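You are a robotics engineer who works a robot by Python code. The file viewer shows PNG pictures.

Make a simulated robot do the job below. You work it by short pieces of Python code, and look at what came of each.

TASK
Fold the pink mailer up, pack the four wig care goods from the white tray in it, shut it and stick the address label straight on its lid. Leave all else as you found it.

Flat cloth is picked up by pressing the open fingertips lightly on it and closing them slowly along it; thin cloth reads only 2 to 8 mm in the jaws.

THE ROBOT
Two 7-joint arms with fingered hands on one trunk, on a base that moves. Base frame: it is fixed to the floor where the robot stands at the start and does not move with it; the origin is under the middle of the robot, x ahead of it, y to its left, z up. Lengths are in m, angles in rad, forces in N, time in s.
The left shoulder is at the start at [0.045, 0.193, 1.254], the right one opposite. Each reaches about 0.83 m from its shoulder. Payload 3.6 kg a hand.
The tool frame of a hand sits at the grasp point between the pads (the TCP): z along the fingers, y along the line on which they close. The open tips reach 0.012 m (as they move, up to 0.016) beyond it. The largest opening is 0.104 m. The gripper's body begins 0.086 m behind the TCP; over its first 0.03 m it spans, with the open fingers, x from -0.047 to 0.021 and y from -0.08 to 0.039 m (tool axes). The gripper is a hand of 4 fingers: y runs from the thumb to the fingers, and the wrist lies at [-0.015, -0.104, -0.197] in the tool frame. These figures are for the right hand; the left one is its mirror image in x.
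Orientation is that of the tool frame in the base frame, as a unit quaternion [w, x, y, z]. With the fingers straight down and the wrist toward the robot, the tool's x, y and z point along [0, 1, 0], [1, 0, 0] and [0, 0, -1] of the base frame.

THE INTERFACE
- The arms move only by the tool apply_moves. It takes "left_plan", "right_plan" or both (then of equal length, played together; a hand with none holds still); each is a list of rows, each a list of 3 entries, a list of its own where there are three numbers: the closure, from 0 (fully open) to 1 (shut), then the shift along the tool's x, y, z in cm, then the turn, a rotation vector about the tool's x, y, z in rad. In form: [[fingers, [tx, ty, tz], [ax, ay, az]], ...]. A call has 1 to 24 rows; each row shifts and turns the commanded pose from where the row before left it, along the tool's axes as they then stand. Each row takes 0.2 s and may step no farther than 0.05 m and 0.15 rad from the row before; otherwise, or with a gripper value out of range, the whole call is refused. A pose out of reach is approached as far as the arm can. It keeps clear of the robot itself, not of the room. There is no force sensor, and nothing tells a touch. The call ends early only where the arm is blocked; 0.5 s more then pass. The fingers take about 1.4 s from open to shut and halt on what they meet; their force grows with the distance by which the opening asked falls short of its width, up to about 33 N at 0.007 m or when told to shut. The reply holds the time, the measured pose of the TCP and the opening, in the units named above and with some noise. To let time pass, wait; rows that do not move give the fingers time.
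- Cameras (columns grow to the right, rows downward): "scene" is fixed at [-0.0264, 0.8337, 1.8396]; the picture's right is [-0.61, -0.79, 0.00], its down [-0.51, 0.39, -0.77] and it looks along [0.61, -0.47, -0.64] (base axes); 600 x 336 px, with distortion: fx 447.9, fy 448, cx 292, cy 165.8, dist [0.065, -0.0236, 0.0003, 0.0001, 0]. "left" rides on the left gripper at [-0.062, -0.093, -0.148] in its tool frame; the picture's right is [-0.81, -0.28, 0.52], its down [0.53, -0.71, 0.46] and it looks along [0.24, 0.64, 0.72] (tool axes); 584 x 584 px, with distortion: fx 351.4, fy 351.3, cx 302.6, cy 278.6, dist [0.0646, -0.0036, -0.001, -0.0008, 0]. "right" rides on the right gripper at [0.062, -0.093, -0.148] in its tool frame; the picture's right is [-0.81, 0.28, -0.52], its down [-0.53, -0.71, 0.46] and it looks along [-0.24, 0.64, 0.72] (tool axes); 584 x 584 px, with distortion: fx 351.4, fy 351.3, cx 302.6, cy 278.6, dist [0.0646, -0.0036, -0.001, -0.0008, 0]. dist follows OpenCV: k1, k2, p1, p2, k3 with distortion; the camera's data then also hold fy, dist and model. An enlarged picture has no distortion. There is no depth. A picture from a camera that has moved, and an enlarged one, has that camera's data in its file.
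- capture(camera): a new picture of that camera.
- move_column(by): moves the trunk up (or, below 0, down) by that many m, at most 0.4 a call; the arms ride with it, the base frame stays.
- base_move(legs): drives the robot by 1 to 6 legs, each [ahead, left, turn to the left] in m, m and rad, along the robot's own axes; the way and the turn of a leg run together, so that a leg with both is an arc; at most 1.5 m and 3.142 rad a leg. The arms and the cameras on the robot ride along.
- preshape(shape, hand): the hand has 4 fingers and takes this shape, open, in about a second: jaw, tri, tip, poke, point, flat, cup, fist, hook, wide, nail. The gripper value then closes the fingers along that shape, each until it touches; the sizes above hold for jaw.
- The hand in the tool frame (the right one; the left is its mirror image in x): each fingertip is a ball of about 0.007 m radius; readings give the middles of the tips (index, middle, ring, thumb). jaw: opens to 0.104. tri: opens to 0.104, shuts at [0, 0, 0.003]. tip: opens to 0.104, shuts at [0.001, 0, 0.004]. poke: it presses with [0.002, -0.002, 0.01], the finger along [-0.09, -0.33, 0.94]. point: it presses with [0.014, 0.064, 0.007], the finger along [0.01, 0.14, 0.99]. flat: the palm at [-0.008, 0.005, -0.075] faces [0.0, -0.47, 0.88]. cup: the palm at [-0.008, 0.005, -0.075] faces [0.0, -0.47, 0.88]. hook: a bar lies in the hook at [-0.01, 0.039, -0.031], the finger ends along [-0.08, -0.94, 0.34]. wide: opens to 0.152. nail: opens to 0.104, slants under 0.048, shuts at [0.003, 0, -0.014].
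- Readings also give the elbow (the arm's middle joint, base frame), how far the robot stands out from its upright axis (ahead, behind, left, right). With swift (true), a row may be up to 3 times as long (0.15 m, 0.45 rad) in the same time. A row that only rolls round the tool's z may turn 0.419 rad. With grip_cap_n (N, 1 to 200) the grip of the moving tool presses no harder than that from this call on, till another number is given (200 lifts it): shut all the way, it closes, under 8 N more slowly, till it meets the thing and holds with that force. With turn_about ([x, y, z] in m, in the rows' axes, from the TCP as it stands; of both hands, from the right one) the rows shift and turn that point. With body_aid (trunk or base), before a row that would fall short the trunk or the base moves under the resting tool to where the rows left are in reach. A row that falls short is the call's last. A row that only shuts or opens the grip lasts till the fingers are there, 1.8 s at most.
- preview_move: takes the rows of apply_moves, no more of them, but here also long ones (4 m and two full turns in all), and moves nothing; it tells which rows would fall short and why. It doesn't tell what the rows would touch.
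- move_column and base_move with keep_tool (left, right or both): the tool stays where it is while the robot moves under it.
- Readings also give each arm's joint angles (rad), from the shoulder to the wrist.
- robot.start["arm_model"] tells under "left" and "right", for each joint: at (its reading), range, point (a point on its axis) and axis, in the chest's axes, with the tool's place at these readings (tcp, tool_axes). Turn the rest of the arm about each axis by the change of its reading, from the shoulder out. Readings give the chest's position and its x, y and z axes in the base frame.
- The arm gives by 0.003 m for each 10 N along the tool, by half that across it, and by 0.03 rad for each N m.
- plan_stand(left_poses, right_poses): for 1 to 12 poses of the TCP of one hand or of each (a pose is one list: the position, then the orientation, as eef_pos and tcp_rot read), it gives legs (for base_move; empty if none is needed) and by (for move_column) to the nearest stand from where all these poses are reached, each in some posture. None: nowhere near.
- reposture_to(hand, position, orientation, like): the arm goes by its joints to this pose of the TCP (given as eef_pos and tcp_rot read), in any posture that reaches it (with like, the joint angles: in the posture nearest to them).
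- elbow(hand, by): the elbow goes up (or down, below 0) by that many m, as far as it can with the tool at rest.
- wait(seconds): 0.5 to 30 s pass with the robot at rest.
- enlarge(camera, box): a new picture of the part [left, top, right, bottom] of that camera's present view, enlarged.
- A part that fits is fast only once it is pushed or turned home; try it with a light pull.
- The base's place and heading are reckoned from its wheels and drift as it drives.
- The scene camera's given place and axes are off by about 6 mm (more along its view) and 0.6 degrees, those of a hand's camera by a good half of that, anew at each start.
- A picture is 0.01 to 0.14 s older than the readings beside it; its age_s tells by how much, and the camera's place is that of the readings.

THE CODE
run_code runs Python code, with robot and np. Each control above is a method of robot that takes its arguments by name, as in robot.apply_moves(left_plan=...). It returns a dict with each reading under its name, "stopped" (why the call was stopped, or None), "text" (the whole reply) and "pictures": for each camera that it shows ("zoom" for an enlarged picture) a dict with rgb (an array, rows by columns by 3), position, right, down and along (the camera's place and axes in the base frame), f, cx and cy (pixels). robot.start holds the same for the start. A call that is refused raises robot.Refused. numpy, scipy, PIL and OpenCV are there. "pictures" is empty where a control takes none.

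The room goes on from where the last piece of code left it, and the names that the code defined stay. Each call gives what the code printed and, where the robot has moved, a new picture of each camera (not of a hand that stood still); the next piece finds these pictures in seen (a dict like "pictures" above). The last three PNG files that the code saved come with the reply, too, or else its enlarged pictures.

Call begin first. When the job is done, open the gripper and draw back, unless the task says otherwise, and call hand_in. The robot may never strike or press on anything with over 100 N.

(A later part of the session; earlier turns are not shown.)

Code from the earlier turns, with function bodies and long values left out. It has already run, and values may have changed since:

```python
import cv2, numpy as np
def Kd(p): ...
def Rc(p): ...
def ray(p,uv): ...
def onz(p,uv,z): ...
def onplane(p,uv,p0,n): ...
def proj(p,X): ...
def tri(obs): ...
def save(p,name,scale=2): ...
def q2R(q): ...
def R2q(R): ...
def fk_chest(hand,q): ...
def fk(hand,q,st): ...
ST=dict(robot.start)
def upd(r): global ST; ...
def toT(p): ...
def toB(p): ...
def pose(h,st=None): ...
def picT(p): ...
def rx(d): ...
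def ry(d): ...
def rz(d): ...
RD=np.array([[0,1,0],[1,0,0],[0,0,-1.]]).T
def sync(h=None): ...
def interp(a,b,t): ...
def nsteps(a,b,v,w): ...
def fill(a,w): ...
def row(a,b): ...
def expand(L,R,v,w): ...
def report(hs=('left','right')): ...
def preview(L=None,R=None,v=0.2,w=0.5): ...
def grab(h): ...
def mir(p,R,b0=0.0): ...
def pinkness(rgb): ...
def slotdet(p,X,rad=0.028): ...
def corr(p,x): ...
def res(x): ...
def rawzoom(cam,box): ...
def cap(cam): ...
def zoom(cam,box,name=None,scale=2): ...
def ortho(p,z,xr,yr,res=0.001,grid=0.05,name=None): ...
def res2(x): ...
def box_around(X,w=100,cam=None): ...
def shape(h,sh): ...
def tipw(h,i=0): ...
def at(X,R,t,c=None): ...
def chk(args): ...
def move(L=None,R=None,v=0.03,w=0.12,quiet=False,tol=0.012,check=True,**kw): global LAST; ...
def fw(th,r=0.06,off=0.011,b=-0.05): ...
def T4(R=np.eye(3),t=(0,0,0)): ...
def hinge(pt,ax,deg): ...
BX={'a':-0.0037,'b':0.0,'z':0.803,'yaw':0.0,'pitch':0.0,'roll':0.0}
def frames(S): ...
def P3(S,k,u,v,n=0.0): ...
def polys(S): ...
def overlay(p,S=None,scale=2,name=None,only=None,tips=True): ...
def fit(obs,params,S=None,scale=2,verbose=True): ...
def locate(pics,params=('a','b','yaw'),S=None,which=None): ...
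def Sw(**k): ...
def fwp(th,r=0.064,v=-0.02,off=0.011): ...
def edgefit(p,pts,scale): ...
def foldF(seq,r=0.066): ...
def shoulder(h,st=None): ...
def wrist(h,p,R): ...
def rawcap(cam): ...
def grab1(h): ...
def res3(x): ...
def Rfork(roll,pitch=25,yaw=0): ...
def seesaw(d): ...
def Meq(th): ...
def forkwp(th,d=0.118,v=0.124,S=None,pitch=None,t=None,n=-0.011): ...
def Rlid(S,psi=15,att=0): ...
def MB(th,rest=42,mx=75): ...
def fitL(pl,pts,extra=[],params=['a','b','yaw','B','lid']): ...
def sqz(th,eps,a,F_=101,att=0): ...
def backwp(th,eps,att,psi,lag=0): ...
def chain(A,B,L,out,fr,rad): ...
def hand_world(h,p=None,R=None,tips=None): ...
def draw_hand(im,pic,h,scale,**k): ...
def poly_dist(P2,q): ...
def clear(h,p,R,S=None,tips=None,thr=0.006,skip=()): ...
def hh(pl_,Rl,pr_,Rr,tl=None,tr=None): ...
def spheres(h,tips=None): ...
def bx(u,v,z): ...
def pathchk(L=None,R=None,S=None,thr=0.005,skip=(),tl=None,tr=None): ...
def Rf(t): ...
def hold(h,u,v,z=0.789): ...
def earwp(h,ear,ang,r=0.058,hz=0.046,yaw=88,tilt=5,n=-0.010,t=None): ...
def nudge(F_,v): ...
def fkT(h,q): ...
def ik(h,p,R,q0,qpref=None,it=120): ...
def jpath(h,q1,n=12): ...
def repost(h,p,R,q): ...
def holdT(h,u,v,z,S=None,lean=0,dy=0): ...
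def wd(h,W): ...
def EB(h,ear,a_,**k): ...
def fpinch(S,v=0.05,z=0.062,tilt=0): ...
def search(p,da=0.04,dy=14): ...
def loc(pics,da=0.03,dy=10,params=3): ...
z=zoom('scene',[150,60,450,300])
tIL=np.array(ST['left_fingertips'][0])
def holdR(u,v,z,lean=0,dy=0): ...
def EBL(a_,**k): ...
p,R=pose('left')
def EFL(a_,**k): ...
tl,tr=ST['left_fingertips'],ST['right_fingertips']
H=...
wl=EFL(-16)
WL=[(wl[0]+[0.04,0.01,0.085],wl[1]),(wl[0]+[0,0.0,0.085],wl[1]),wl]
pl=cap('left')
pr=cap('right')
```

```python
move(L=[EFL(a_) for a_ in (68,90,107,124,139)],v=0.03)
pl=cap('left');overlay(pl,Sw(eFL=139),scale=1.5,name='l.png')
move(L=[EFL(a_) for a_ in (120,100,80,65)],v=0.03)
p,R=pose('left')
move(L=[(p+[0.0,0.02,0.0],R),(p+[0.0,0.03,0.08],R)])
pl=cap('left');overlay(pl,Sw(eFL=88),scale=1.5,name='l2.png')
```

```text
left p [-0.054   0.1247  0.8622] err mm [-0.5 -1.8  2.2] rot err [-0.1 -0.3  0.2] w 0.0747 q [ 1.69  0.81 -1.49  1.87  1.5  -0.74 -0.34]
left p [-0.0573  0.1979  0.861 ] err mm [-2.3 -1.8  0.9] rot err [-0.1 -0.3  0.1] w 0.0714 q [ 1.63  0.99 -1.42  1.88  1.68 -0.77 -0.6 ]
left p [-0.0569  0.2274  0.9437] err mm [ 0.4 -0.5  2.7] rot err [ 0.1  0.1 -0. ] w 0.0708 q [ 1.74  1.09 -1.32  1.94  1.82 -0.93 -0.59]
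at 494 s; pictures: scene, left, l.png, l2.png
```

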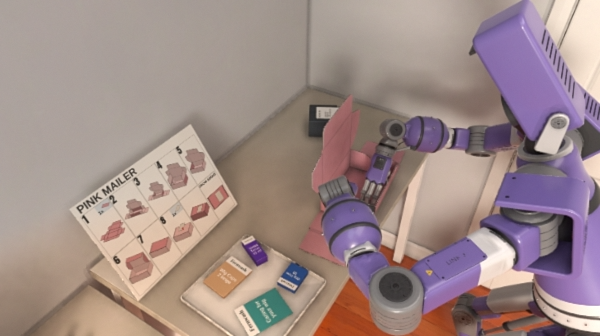

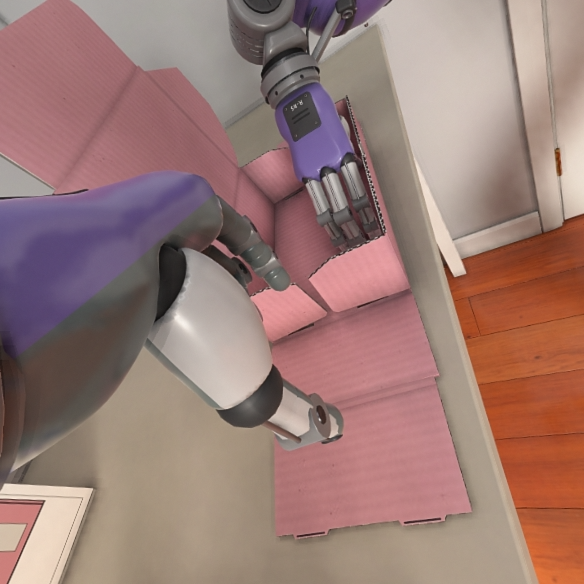

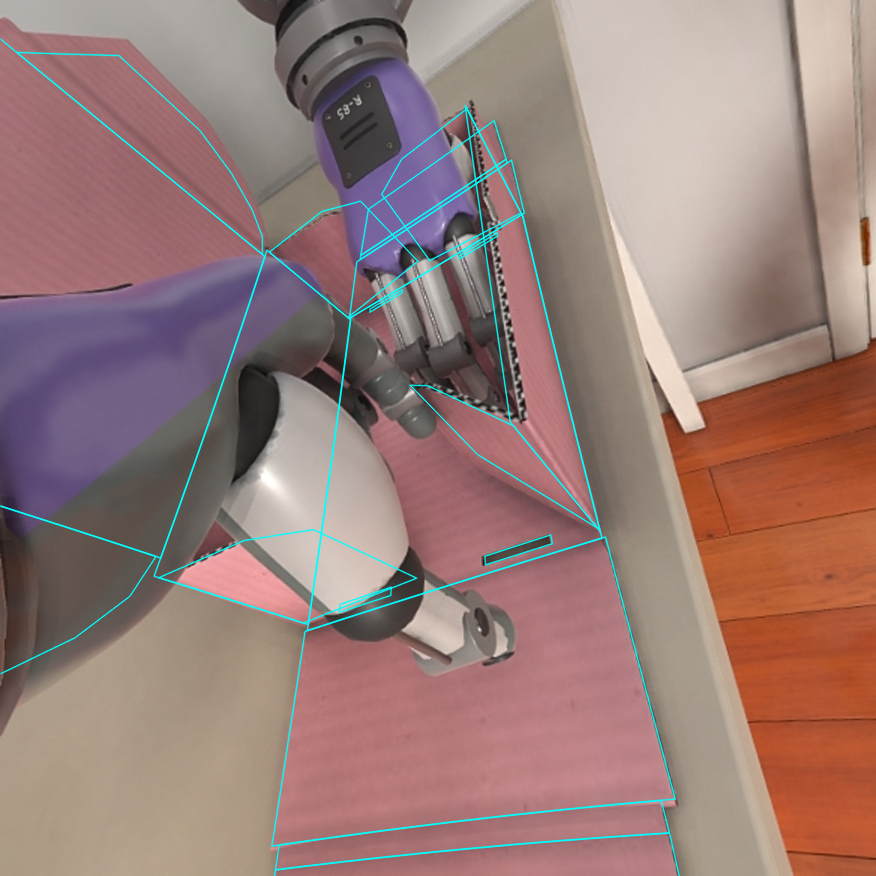

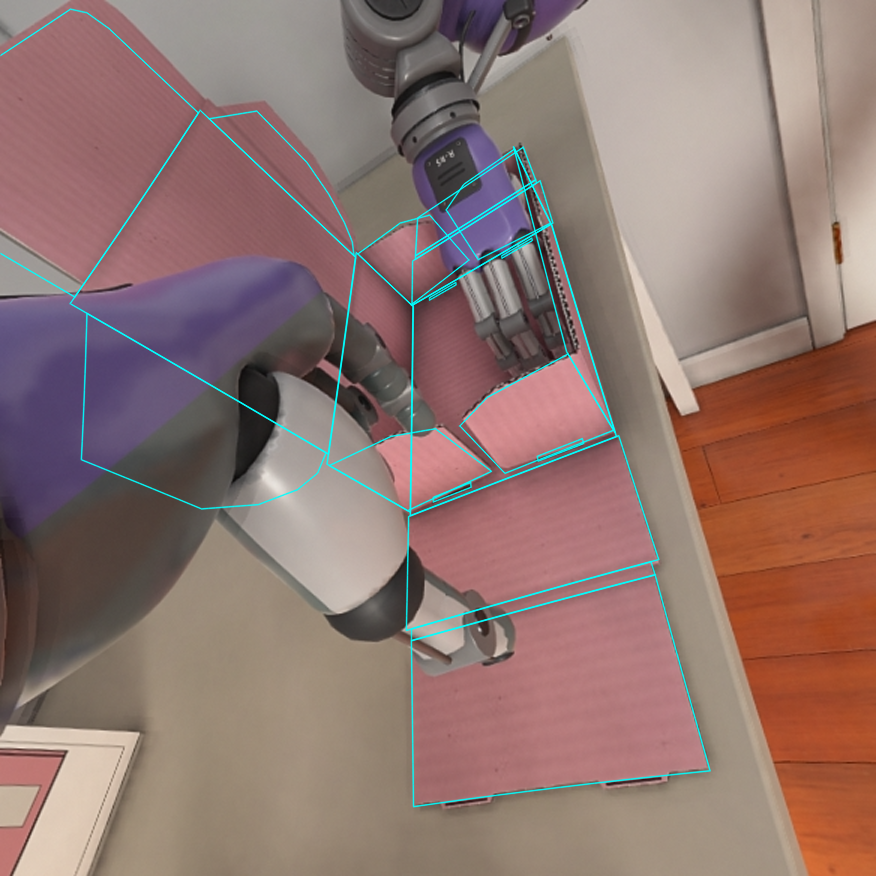

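```python
BX.update(eFL=88)
move(R=[holdR(-0.0635,-0.026,0.815,lean=0),holdR(-0.060,-0.024,0.815,lean=4)],v=0.012)
H0=holdR(-0.060,-0.024,0.815,lean=4)
S1_=Sw(a=-0.068,yaw=1.0)
H1=holdT('right',-0.0665,-0.024,0.822,S=S1_,lean=4)
move(R=[H1],v=0.008)
H2=holdT('right',-0.02,-0.024,0.83,S=S1_,lean=0)
move(R=[H2],v=0.012)
BX.update(a=-0.068,yaw=1.0)
pl=cap('left');pr=cap('right');loc([pl,pr],da=0.02,dy=8)
overlay(pl,scale=1.5,name='l.png');overlay(pr,scale=1.5,name='r.png')
```

```text
right p [-0.0584 -0.0243  0.8078] err mm [-0.2  0.1 -0.5] rot err [0.1 0.  0.2] w 0.1335 q [ 1.11  0.57 -0.65  1.57  1.4  -1.49 -1.01]
right p [-0.1311 -0.0204  0.8096] err mm [-0.1  1.5  1.3] rot err [ 0.4 -0.2  0.2] w 0.1338 q [ 0.91  0.71 -0.6   1.91  1.38 -1.41 -0.83]
right p [-0.0828 -0.0197  0.8171] err mm [0.8 1.3 0.6] rot err [ 0.2  0.  -0.1] w 0.1338 q [ 1.    0.65 -0.61  1.79  1.36 -1.41 -0.9 ]
loc a -0.0623 b 0.0020 yaw 1.0 [0.   0.   0.   0.23 0.   0.   0.44 0.  ]
at 499 s; pictures: scene, right, l.png, r.png
```

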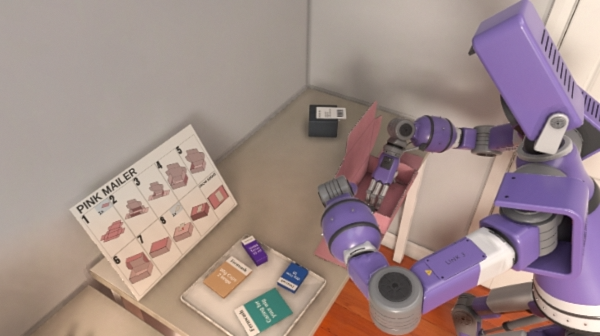

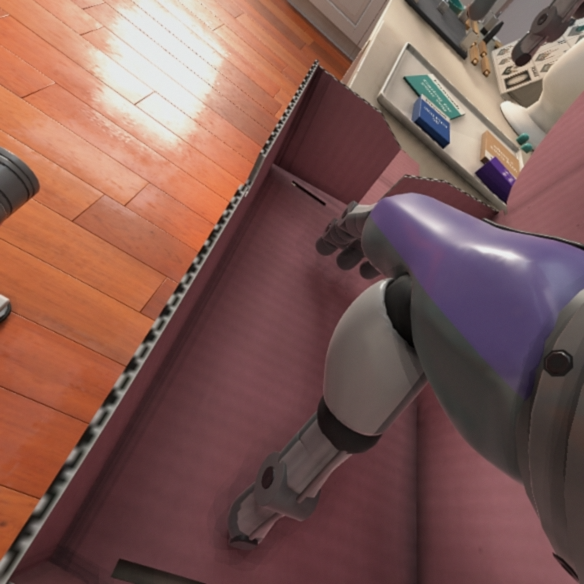

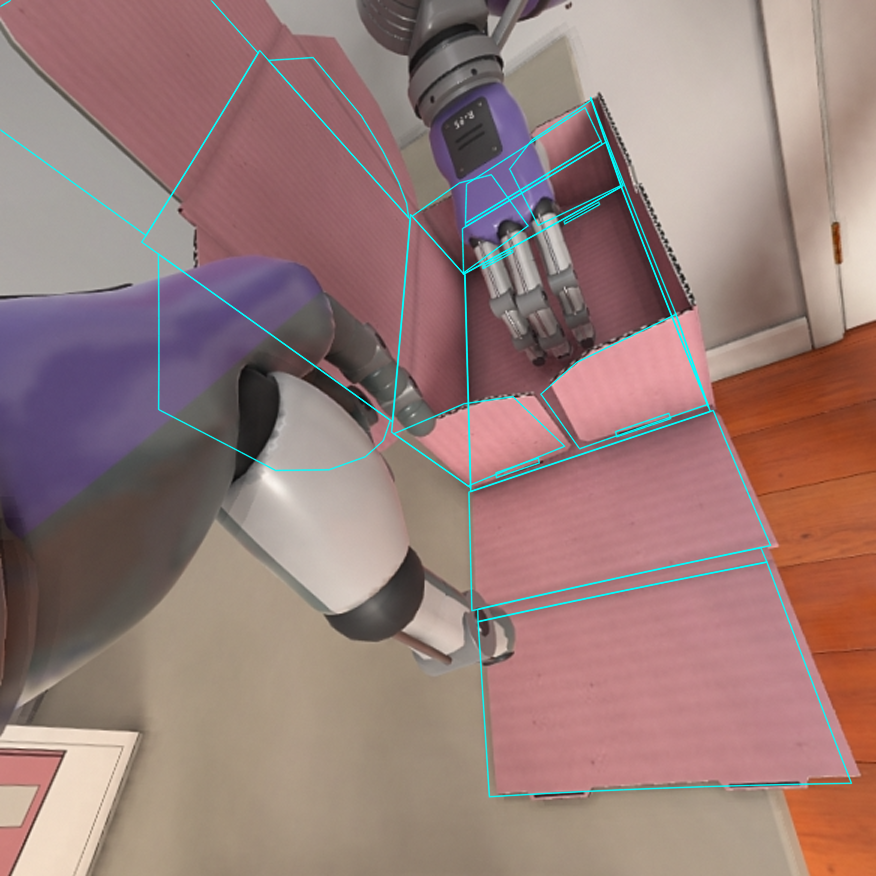

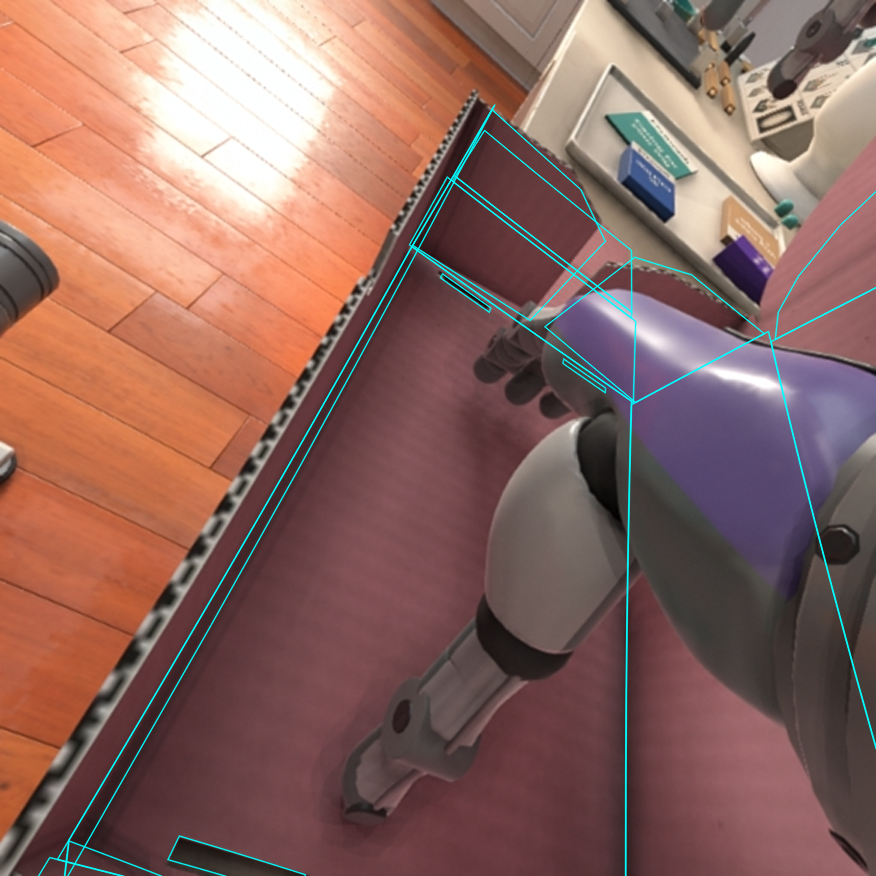

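```python
fit([(pl,'iL',(-0.073,0.293),(860,775)),(pl,'iL',(0.073,0.293),(490,797)),(pl,'oL',(-0.08,0.206),(778,546)),(pl,'F',(-0.1585,0.122),(694,309)),(pl,'F',(-0.1585,-0.122),(598,95)),(pr,'F',(-0.1585,0.122),(476,92))],['a','b','yaw','F'],scale=1.5)
BX['B']=87
print([ (j['range']) for j in robot.start['arm_model']['left']['joints']] if 'joints' in robot.start['arm_model']['left'] else robot.start['arm_model']['left'].keys())
```

```text
{'a': np.float64(-0.0626), 'b': np.float64(0.0022), 'yaw': np.float64(1.4922), 'F': np.float64(83.0953)} res mm [3.1 2.5 2.5 3.1 2.7 0.5]
dict_keys(['at', 'range', 'point', 'axis', 'slides', 'tcp', 'tool_axes'])
at 499 s; pictures: none, as the robot has not moved
```

```python
move(R=[(pose('right')[0]+[0.02,0,0.005],None,0.45)])
p,R=pose('left');move(L=[(p+[-0.03,0.03,0.02],R)])
shape('left','flat')
tl,tr=ST['left_fingertips'],ST['right_fingertips'];print(tl,tr)
def hold2(h,u,v,z,S=None,lean=0,dy=0):
    S=S or BX;T=np.array(ST[h+'_fingertips']);f=T[:2].mean(0);t=T[3]
    roll=np.degrees(np.arctan2(f[2]-t[2],f[1]-t[1]))
    R=rz(S['yaw']+dy)@ry(lean)@rz(-90 if h=='left' else 90)@RD@rx(-roll)
    return at(np.array([*P3(S,'base',u,v)[:2],z]),R,(f+t)/2)
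def sideS(sd,al,be,S=None): 
    S2=dict(S or BX);S2.update({'o'+sd:al,'s'+sd:be/2,'i'+sd:be/2});return S2
def S1wp(h,al,be,u,d2=0.058,n=-0.0105,yaw=0,tilt=30,roll=0,t=None):
    sd='L' if h=='left' else 'R';sg=1 if h=='left' else -1
    X=P3(sideS(sd,al,be),'i'+sd,u,sg*(0.213+d2),n)
    R=rz(BX['yaw']-sg*yaw)@rx(sg*roll)@ry(-tilt)@RD
    return at(X,R,ST[h+'_fingertips'][0] if t is None else t)
H=hold2('right',0.0,-0.056,0.8116);print(clear('right',H[0],H[1],sideS('L',90,95),tr,thr=0.015))
PATH1=[(0,0,-0.058),(8,4,-0.058),(22,16,-0.04),(45,20,-0.03),(70,24,-0.03),(90,30,-0.03),(90,50,-0.03),(90,75,-0.03),(90,95,-0.03)]
for yaw in (0,25):
  print('yaw',yaw);q=ST['left_joints'] if 'left_joints' in ST else None
  for al,be,u in PATH1:
    w=S1wp('left',al,be,u,yaw=yaw);wr=w[0]+w[1]@np.array([0.015,-0.104,-0.197])
    print(al,be,w[0],'wr',wr,round(np.linalg.norm(wr-shoulder('left')),3),clear('left',w[0],w[1],sideS('L',al,be),tl),hh(w[0],w[1],H[0],H[1],tl,tr))
print(ST.keys())
```

```text
right p [-0.061  -0.0189  0.8215] err mm [ 1.8  0.9 -0.6] rot err [ 0.2  0.  -0.1] w 0.1001 q [ 1.07  0.61 -0.62  1.7   1.36 -1.43 -0.92]
left p [-0.0859  0.2562  0.9636] err mm [ 0.4 -1.4  1.3] rot err [-0.  -0.1  0. ] w 0.0708 q [ 1.74  1.23 -1.28  2.04  1.88 -0.97 -0.62]
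[[-0.0112, 0.0922, -0.0187], [0.0125, 0.0984, -0.0129], [0.0323, 0.09, -0.0162], [-0.0452, 0.0531, -0.045]] [[0.0059, 0.0492, 0.0035], [-0.0107, 0.0487, 0.0041], [-0.0267, 0.0499, -0.0004], [0.0006, -0.0501, 0.0029]]
['base/t_8 1', 'base/f1_7 1', 'eFR/t_6 13', 'eFR/t_7 14', 'eBR/t_6 15', 'oR/t_8 13', 'table/t_8 4']
yaw 0
0 0 [-0.1984  0.281   0.7298] wr [-0.3873  0.2911  0.8484] 0.331 ['iL/f1_5 -4', 'iL/f0_5 -3', 'table/f2_7 -19'] t_8-f0_5 246
8 4 [-0.1984  0.281   0.7546] wr [-0.3873  0.2911  0.8732] 0.306 ['iL/f0_5 -3', 'iL/f0_6 -2'] t_8-f0_5 243
22 16 [-0.18    0.2688  0.8016] wr [-0.3689  0.2789  0.9202] 0.266 ['iL/f0_4 -5', 'iL/f0_5 -5'] t_8-f0_5 227
45 20 [-0.1691  0.231   0.8514] wr [-0.3579  0.2411  0.9701] 0.228 ['iL/f0_3 -6', 'iL/f0_5 -3'] t_8-f0_3 196
70 24 [-0.1675  0.1709  0.8819] wr [-0.3564  0.1809  1.0006] 0.222 ['iL/f0_3 -1', 'iL/f0_5 -1'] t_8-f0_2 157
90 30 [-0.166   0.114   0.8835] wr [-0.3549  0.1241  1.0022] 0.252 ['iL/f0_7 0', 'iL/f0_5 1'] t_8-f0_0 114
90 50 [-0.1655  0.0951  0.873 ] wr [-0.3544  0.1052  0.9916] 0.271 ['iL/f0_7 0', 'iL/f0_5 2'] t_8-f0_0 95
90 75 [-0.1651  0.0782  0.852 ] wr [-0.354   0.0883  0.9706] 0.297 ['iL/f0_7 0', 'iL/f0_6 3'] t_8-f0_1 76
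90 95 [-0.1649  0.0719  0.8314] wr [-0.3538  0.082   0.95  ] 0.315 ['F/t_6 -3', 'F/t_7 2', 'iL/f2_7 -7', 'iL/f2_6 -4'] f0_7-f0_3 64
yaw 25
0 0 [-0.1878  0.31    0.7298] wr [-0.3547  0.399   0.8484] 0.359 ['iL/f0_5 -4', 'iL/f1_5 -2', 'table/f2_7 -19'] f0_7-f1_5 265
8 4 [-0.1878  0.31    0.7546] wr [-0.3547  0.399   0.8732] 0.337 ['iL/f0_5 -3', 'iL/f0_6 -1'] f0_7-f1_5 263
22 16 [-0.1695  0.2978  0.8016] wr [-0.3364  0.3868  0.9202] 0.298 ['iL/f0_7 0', 'iL/f0_5 1'] f0_7-f1_3 247
45 20 [-0.1585  0.2601  0.8514] wr [-0.3254  0.349   0.9701] 0.25 ['iL/f0_7 0', 'iL/f0_6 4'] f0_7-f1_3 215
70 24 [-0.1569  0.1999  0.8819] wr [-0.3238  0.2889  1.0006] 0.216 ['iL/f0_7 0', 'iL/f0_6 5'] f0_7-f1_3 171
90 30 [-0.1554  0.1431  0.8835] wr [-0.3224  0.232   1.0022] 0.221 ['iL/f0_7 0', 'iL/t_8 5'] f0_7-f1_2 124
90 50 [-0.1549  0.1242  0.873 ] wr [-0.3219  0.2131  0.9916] 0.235 ['iL/f0_7 0', 'iL/f0_6 5'] f0_7-f0_2 103
90 75 [-0.1545  0.1072  0.852 ] wr [-0.3214  0.1962  0.9706] 0.256 ['iL/f0_7 0', 'iL/f1_7 3'] f0_7-f0_2 78
90 95 [-0.1543  0.101   0.8314] wr [-0.3213  0.1899  0.95  ] 0.275 ['F/t_6 0', 'F/t_7 2', 'sL/f2_3 1', 'sL/f2_4 3', 'iL/f2_7 -6', 'iL/f2_6 -4'] f0_7-f0_3 64
dict_keys(['stopped', 'text', 'clock', 'left_eef_pos', 'left_tcp_rot', 'left_width', 'left_shape', 'left_fingertips', 'left_joint angles', 'left_elbow', 'right_eef_pos', 'right_tcp_rot', 'right_width', 'right_shape', 'right_fingertips', 'right_joint angles', 'right_elbow', 'trunk travel left (down, up)', 'robot x, y, heading', 'stands out', 'chest position', 'chest axes', 'pictures', 'arm_model', "left joints allow a turn about the tool's z of", "right joints allow a turn about the tool's z of", 'taken', 'stopped in row 7 (right hand)', 'right hand out of reach, approached as far as the arm can', 'stopped (right hand)'])
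at 501 s; pictures: scene, right, left
```

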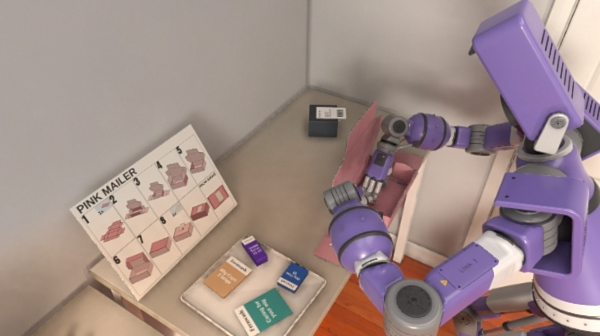

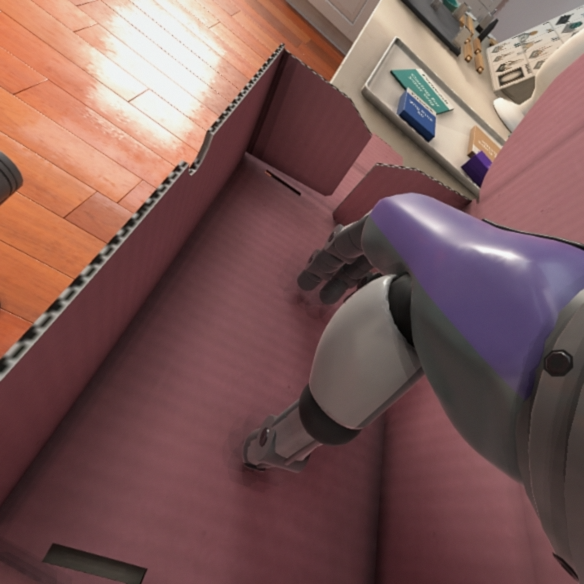

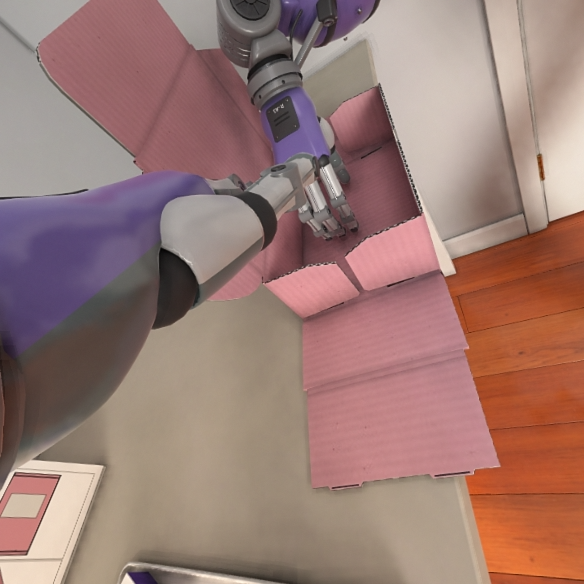

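```python
upd(robot.base_move(legs=[[-0.11,0,0]],keep_tool='both'));sync()
tl,tr=ST['left_fingertips'],ST['right_fingertips'];print(tl,tr,shoulder('left'))
move(R=[hold2('right',0.0,-0.054,0.82)],v=0.015);move(R=[hold2('right',0.0,-0.054,0.8045)],v=0.008)
pl=cap('left');overlay(pl,scale=1.5,name='l.png')
PATH1=[(0,0,-0.060,38,10),(8,4,-0.060,38,10),(22,16,-0.04,35,15),(45,20,-0.03,30,20),(70,24,-0.03,28,15),(90,30,-0.03,25,10),(90,50,-0.03,25,10),(90,75,-0.03,25,10),(90,92,-0.03,25,10)]
W1=[S1wp('left',al,be,u,yaw=yw,tilt=ti,d2=0.056) for al,be,u,ti,yw in PATH1]
for (al,be,u,ti,yw),w in zip(PATH1,W1):
    wr=w[0]+w[1]@np.array([0.015,-0.104,-0.197])
    print(al,be,'wr',wr,round(np.linalg.norm(wr-shoulder('left')),3),clear('left',w[0],w[1],sideS('L',al,be),tl),hh(w[0],w[1],*pose('right'),tl,tr))
w0=W1[0];APP=[(w0[0]+[-0.05,0,0.10],w0[1]),(w0[0]+[-0.04,0,-0.01],w0[1]),(w0[0]+[0,0,-0.01],w0[1])]
pathchk(L=APP,tl=tl,tr=tr)
print(preview(L=APP+W1)[:600])
print([w0[0]+w0[1]@np.array(t) for t in tl])
```

```text
[[-0.012, 0.0958, -0.0237], [0.0096, 0.106, -0.0187], [0.0314, 0.0974, -0.0235], [-0.0401, 0.0569, -0.0469]] [[0.0059, 0.0492, 0.0035], [-0.0107, 0.0487, 0.0041], [-0.0267, 0.0499, -0.0004], [0.0006, -0.0501, 0.0029]] [-0.565   0.2808  1.1698]
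right p [-0.0622 -0.0523  0.821 ] err mm [-0.1 -1.1 -2.4] rot err [0.1 0.1 0.1] w 0.0824 q [ 1.38  0.43 -0.65  1.07  1.38 -1.52 -1.29]
right p [-0.0628 -0.0504  0.8133] err mm [-0.8  0.8  5.4] rot err [ 0.3 -0.1 -0.1] w 0.0815 q [ 1.37  0.42 -0.65  1.04  1.38 -1.5  -1.32]
0 0 wr [-0.3868  0.3353  0.8057] 0.409 ['iL/f1_5 -3', 'iL/f1_7 -2', 'table/f0_7 -15'] t_8-f0_5 257
8 4 wr [-0.3868  0.3354  0.83  ] 0.388 ['iL/f0_7 0', 'iL/f0_6 1'] t_8-f0_5 254
22 16 wr [-0.3587  0.3456  0.89  ] 0.354 ['iL/f0_7 0', 'iL/f0_5 1'] t_8-f0_5 241
45 20 wr [-0.3359  0.3289  0.9621] 0.314 ['iL/t_8 0', 'iL/f0_7 0'] f0_7-f1_3 211
70 24 wr [-0.3411  0.2481  1.0015] 0.283 ['iL/f0_7 0', 'iL/t_8 1'] f0_7-f1_3 168
90 30 wr [-0.3428  0.17    1.0167] 0.292 ['iL/t_8 -1', 'iL/f0_7 0'] f0_7-f1_2 122
90 50 wr [-0.3423  0.1516  1.0066] 0.306 ['iL/t_8 -2', 'iL/f0_7 0'] f0_7-f0_2 102
90 75 wr [-0.3419  0.1351  0.9864] 0.324 ['iL/f0_7 0', 'iL/t_8 1'] f0_7-f0_2 78
90 92 wr [-0.3417  0.1294  0.9696] 0.337 ['F/t_6 2', 'iL/f2_7 -1', 'iL/f1_7 -0'] f0_7-f0_3 66
clear: {'l:table': (-25.0, 'f0_7', '19/19')} hands f1_7-f1_1 193
every row is in reach
left fingertips at the last pose, as now bent (base frame): [[0.588, 0.026, 0.897], [0.594, 0.05, 0.897], [0.58, 0.07, 0.898], [0.549, -0.011, 0.901]]
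[array([-0.1295,  0.2696,  0.7921]), array([-0.1154,  0.2893,  0.7944]), array([-0.1218,  0.3123,  0.7929]), array([-0.1781,  0.2484,  0.7864])]
at 506 s; pictures: scene, right, l.png
```

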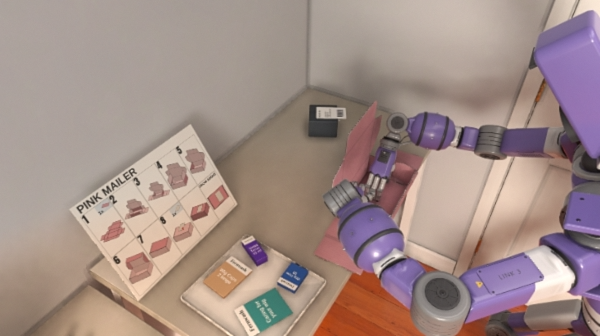

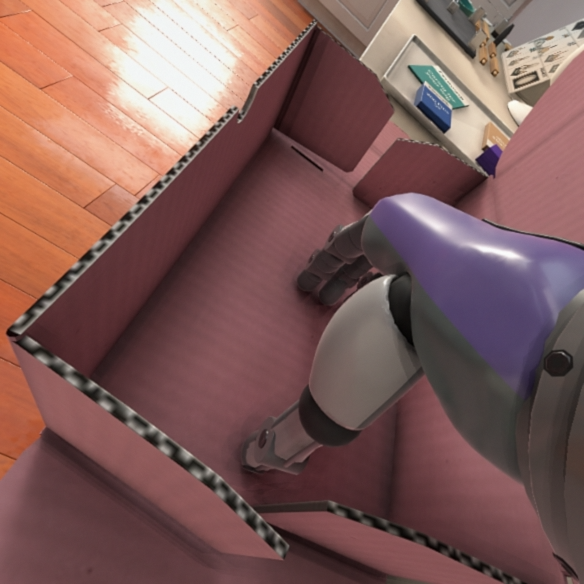

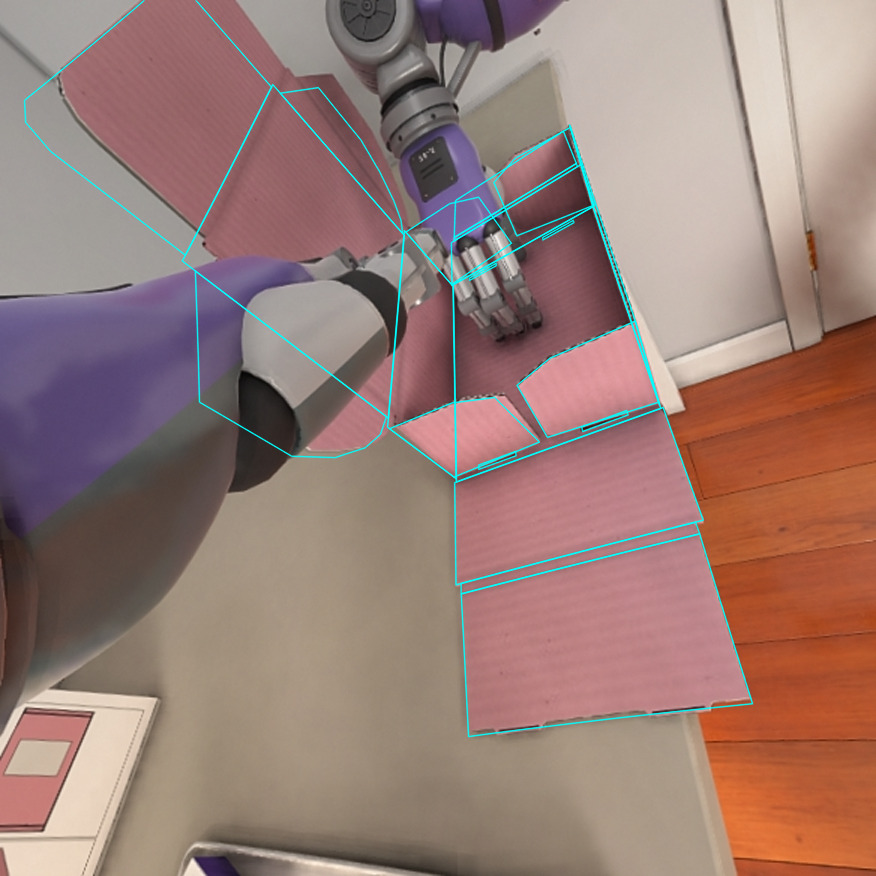

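```python
BX['lid']=3
print(onz(pl,(np.array([[697,714],[733,870],[704,714]])+0.5)/1.5-0.5,0.80))
tMf=np.array(tl[1])
W1=[S1wp('left',0,0,-0.060,yaw=8,tilt=37,d2=0.052,t=tMf,n=-0.0115),S1wp('left',8,4,-0.058,yaw=8,tilt=37,d2=0.06,t=tMf,n=-0.009)]
PATH1=[(22,16,-0.048,35,15),(45,20,-0.045,30,18),(70,24,-0.045,28,15),(90,30,-0.042,25,10),(90,50,-0.042,25,10),(90,75,-0.04,25,10),(90,92,-0.04,25,10)]
W1+=[S1wp('left',al,be,u,yaw=yw,tilt=ti,d2=0.054) for al,be,u,ti,yw in PATH1]
for (al,be),w in zip([(0,0),(8,4)]+[x[:2] for x in PATH1],W1):
    print(al,be,clear('left',w[0],w[1],sideS('L',al,be),tl))
w0=W1[0];APP=[(w0[0]+[-0.05,0,0.10],w0[1]),(w0[0]+[-0.04,0,-0.006],w0[1])]
print([w0[0]+w0[1]@np.array(t) for t in tl])
move(L=APP)
z=zoom('scene',[270,190,390,290]);overlay(z,scale=1.5,name='s.png')
print([tipw('left',i) for i in range(4)])
```

```text
Traceback (most recent call last):
  File "code106", line 2, in <module>
    print(onz(pl,(np.array([[697,714],[733,870],[704,714]])+0.5)/1.5-0.5,0.80))
          ~~~^^^^^^^^^^^^^^^^^^^^^^^^^^^^^^^^^^^^^^^^^^^^^^^^^^^^^^^^^^^^^^^^^
  File "code4", line 15, in onz
    o,v=ray(p,uv); return o+v*(z-o[2])/v[2]
        ~~~^^^^^^
  File "code4", line 12, in ray
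    n=cv2.undistortPoints(np.array([[uv]],float),K,d)[0,0]
      ~~~~~~~~~~~~~~~~~~~^^^^^^^^^^^^^^^^^^^^^^^^^^^^
cv2.error: OpenCV(4.12.0) /io/opencv/modules/core/src/matrix_transform.cpp:181: error: (-215:Assertion failed) _src.dims() <= 2 && esz <= 32 in function 'transpose'
at 506 s; pictures: none, as the robot has not moved
```

```python
for x in ([697,714],[733,870],[704,714]): print(onz(pl,(np.array(x)+0.5)/1.5-0.5,0.80))
tMf=np.array(tl[1])
W1=[S1wp('left',0,0,-0.060,yaw=8,tilt=37,d2=0.052,t=tMf,n=-0.0115),S1wp('left',8,4,-0.058,yaw=8,tilt=37,d2=0.06,t=tMf,n=-0.009)]
PATH1=[(22,16,-0.048,35,15),(45,20,-0.045,30,18),(70,24,-0.045,28,15),(90,30,-0.042,25,10),(90,50,-0.042,25,10),(90,75,-0.04,25,10),(90,92,-0.04,25,10)]
W1+=[S1wp('left',al,be,u,yaw=yw,tilt=ti,d2=0.054) for al,be,u,ti,yw in PATH1]
for (al,be),w in zip([(0,0),(8,4)]+[x[:2] for x in PATH1],W1):
    print(al,be,clear('left',w[0],w[1],sideS('L',al,be),tl))
w0=W1[0];APP=[(w0[0]+[-0.05,0,0.10],w0[1]),(w0[0]+[-0.04,0,-0.006],w0[1])]
print([w0[0]+w0[1]@np.array(t) for t in tl])
move(L=APP)
print([tipw('left',i) for i in range(4)])
```

```text
[-0.1191  0.2953  0.8   ]
[-0.117   0.3472  0.8   ]
[-0.122   0.2955  0.8   ]
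0 0 ['iL/f1_7 1', 'iL/f1_6 2', 'table/f1_7 -16']
8 4 ['iL/f0_7 -3', 'iL/f1_7 -1']
22 16 ['iL/f0_7 0', 'iL/f0_5 1']
45 20 ['iL/f0_7 0', 'iL/f0_6 3']
70 24 ['iL/f0_7 0', 'iL/f0_6 4']
90 30 ['iL/f0_7 0', 'iL/f0_6 3']
90 50 ['iL/f0_7 0', 'iL/f0_6 4']
90 75 ['iL/f0_7 0', 'iL/f0_6 3']
90 92 ['sL/f2_5 6', 'iL/f2_7 -1', 'iL/f1_7 -0']
[array([-0.143 ,  0.2454,  0.789 ]), array([-0.1294,  0.2656,  0.7911]), array([-0.1367,  0.2883,  0.7898]), array([-0.1909,  0.2226,  0.7841])]
left p [-0.2461  0.2637  0.7037] err mm [-2.7 -0.6 -2.7] rot err [-0.1 -0.  -0. ] w 0.0958 q [ 0.37  0.9  -1.01  1.93 -1.23 -0.88  1.96]
[array([-0.1857,  0.2448,  0.7803]), array([-0.1722,  0.265 ,  0.7825]), array([-0.1794,  0.2877,  0.7811]), array([-0.2337,  0.2221,  0.7755])]
at 510 s; pictures: scene, left
```

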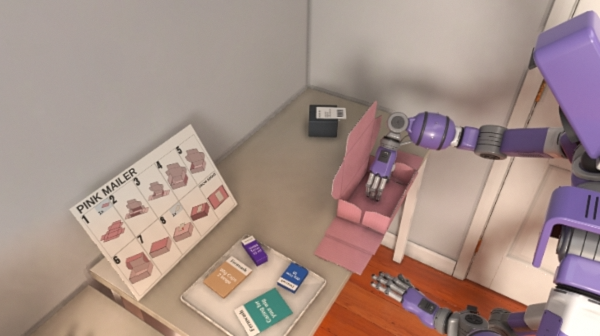

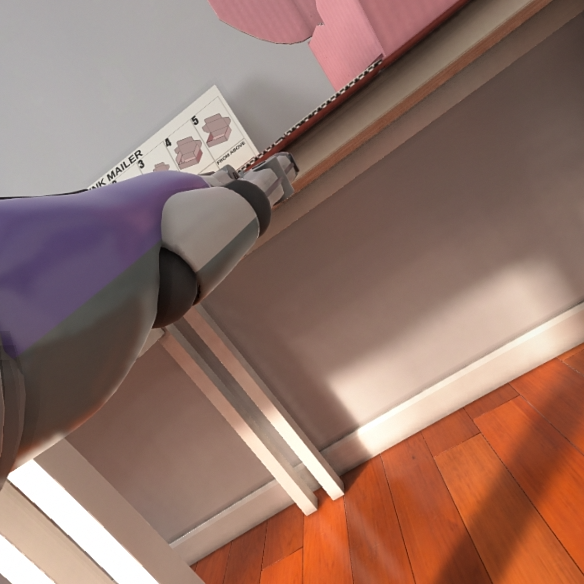

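```python
move(L=[(w0[0]+[0,0,-0.004],w0[1])],v=0.012);print(tipw('left',1))
move(L=W1[:2],v=0.01);move(L=W1[2:4],v=0.025)
z=zoom('scene',[270,130,450,290]);overlay(z,sideS('L',45,20),scale=1.5,name='s.png')
pr=cap('right');overlay(pr,sideS('L',45,20),scale=1.5,name='r.png')
```

```text
left p [-0.2052  0.2638  0.7069] err mm [-1.7 -0.6 -1.5] rot err [ 0.1  0.2 -0.2] w 0.0958 q [ 0.46  0.86 -0.98  1.88 -1.14 -0.81  1.9 ]
[-0.131   0.2646  0.7854]
left p [-0.2027  0.2713  0.7396] err mm [-1.1 -0.8 -0.4] rot err [ 0.1  0.2 -0.2] w 0.0958 q [ 0.47  0.94 -0.97  2.   -1.04 -0.84  1.83]
left p [-0.1789  0.2509  0.8397] err mm [-0.9 -0.5 -2. ] rot err [ 0.1  0.2 -0. ] w 0.0 q [ 0.78  1.15 -1.01  2.3  -0.37 -0.78  1.41]
at 514 s; pictures: scene, left, s.png, r.png
```

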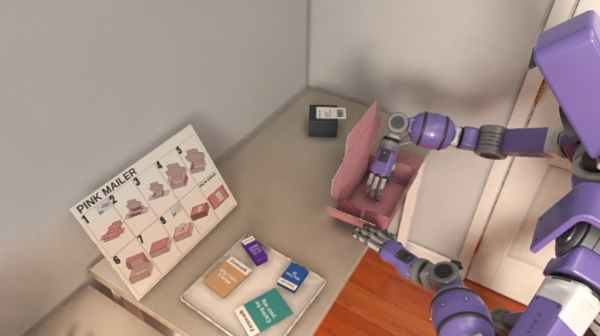

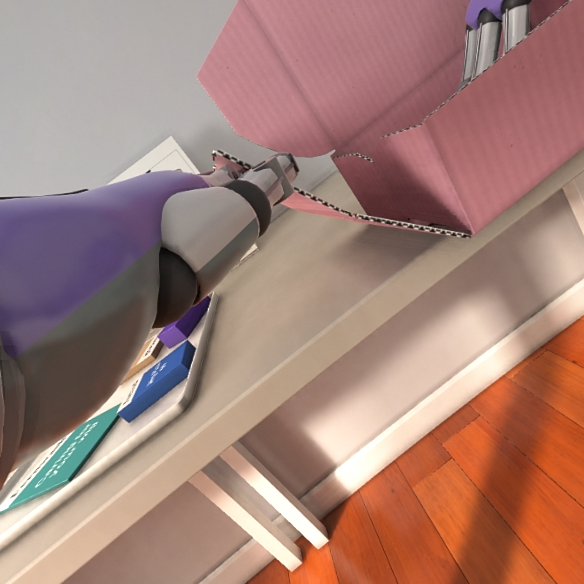

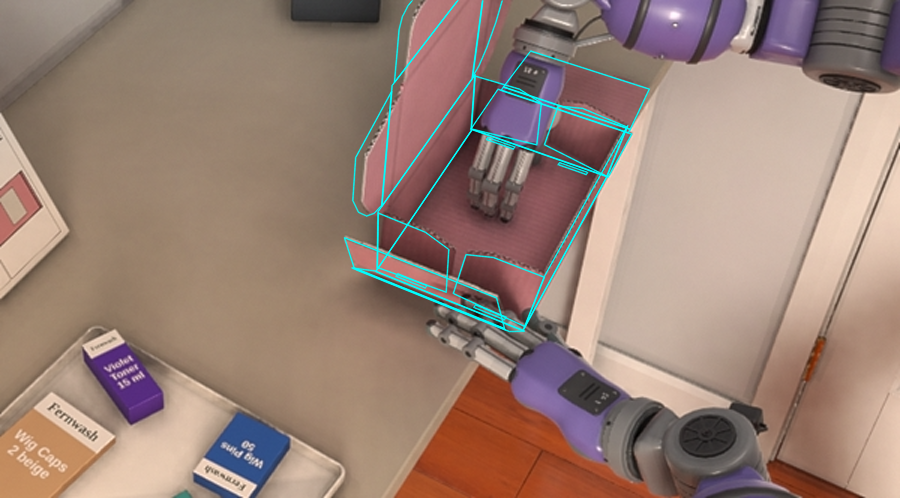

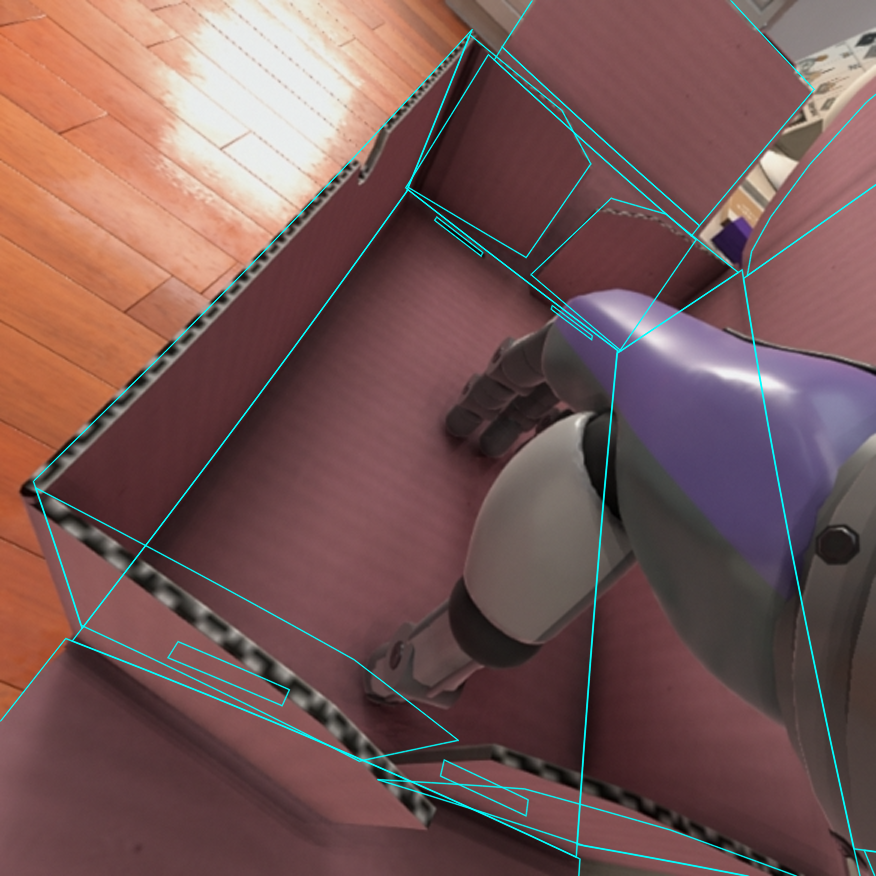

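```python
move(L=W1[4:7],v=0.025)
pl=cap('left');overlay(pl,sideS('L',90,50),scale=1.5,name='l.png')
z=zoom('scene',[270,130,450,290]);overlay(z,sideS('L',90,50),scale=1.5,name='s.png')
```

```text
left p [-0.1825  0.1117  0.8701] err mm [-1.5 -0.  -0.6] rot err [-0.1  0.1  0.3] w 0.0961 q [ 0.98  0.56 -1.15  2.31 -0.28 -1.46  1.12]
at 516 s; pictures: scene, left, l.png, s.png
```

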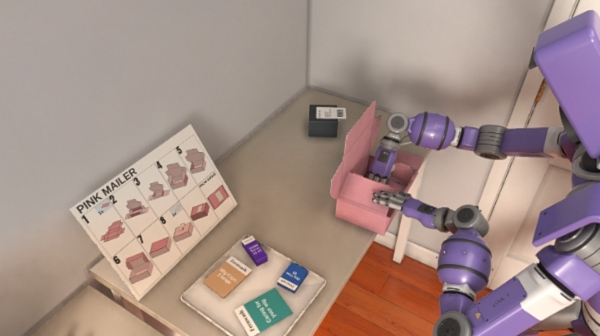

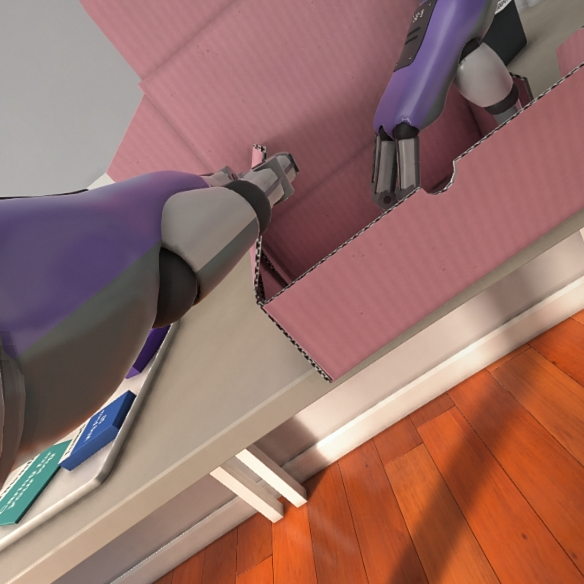

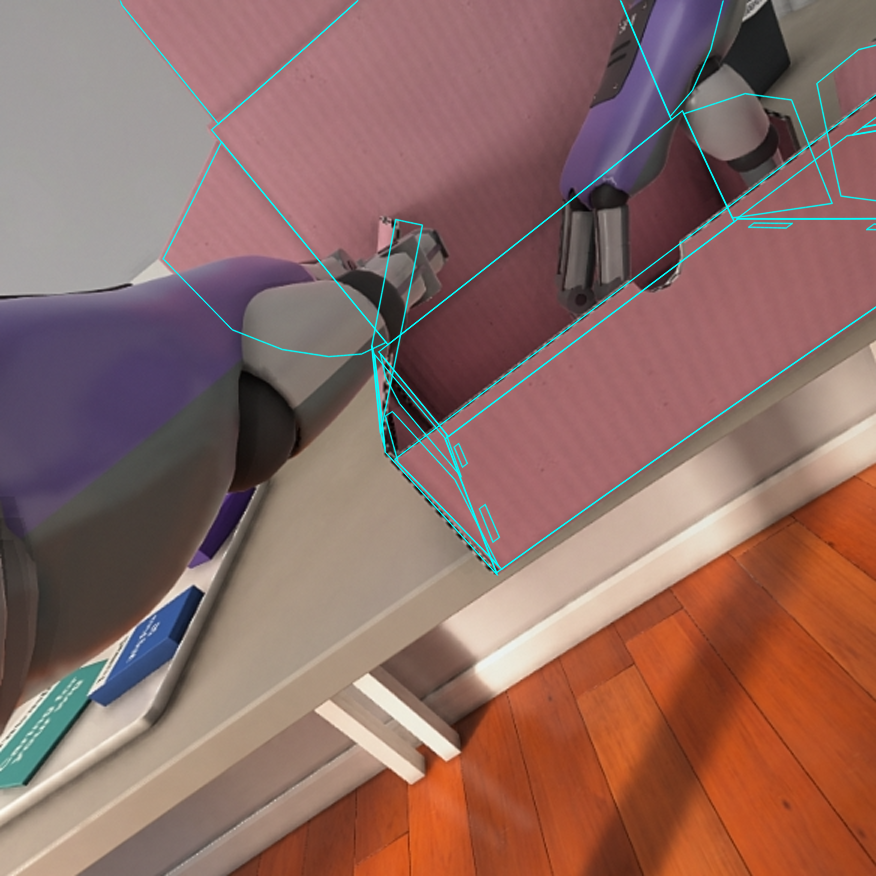

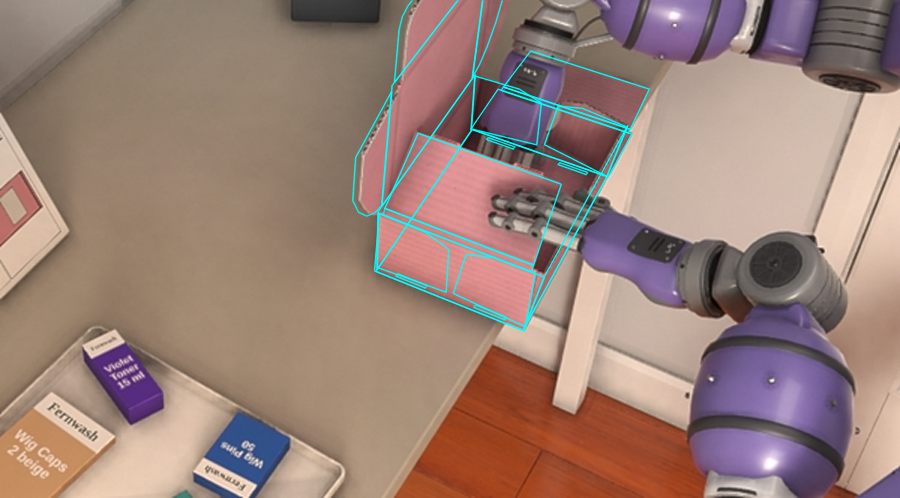

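```python
move(L=W1[7:],v=0.02)
pl=cap('left');overlay(pl,sideS('L',90,92),scale=1.5,name='l.png')
BK=[S1wp('left',al,be,-0.042,yaw=10,tilt=26,d2=0.054) for al,be in [(88,72),(75,55),(55,40),(45,28)]]
move(L=BK,v=0.025)
pl=cap('left');overlay(pl,sideS('L',54,38),scale=1.5,name='l2.png')
```

```text
left p [-0.1801  0.0891  0.8357] err mm [-1.7 -0.9  0.6] rot err [-0.  -0.1  0.2] w 0.0 q [ 0.95  0.5  -1.2   2.19 -0.37 -1.4   1.17]
left p [-0.1851  0.2382  0.8476] err mm [-1.3  0.4 -0.7] rot err [-0.1  0.1 -0. ] w 0.0 q [ 0.84  1.04 -1.04  2.37 -0.26 -1.08  1.33]
at 519 s; pictures: scene, left, l.png, l2.png
```

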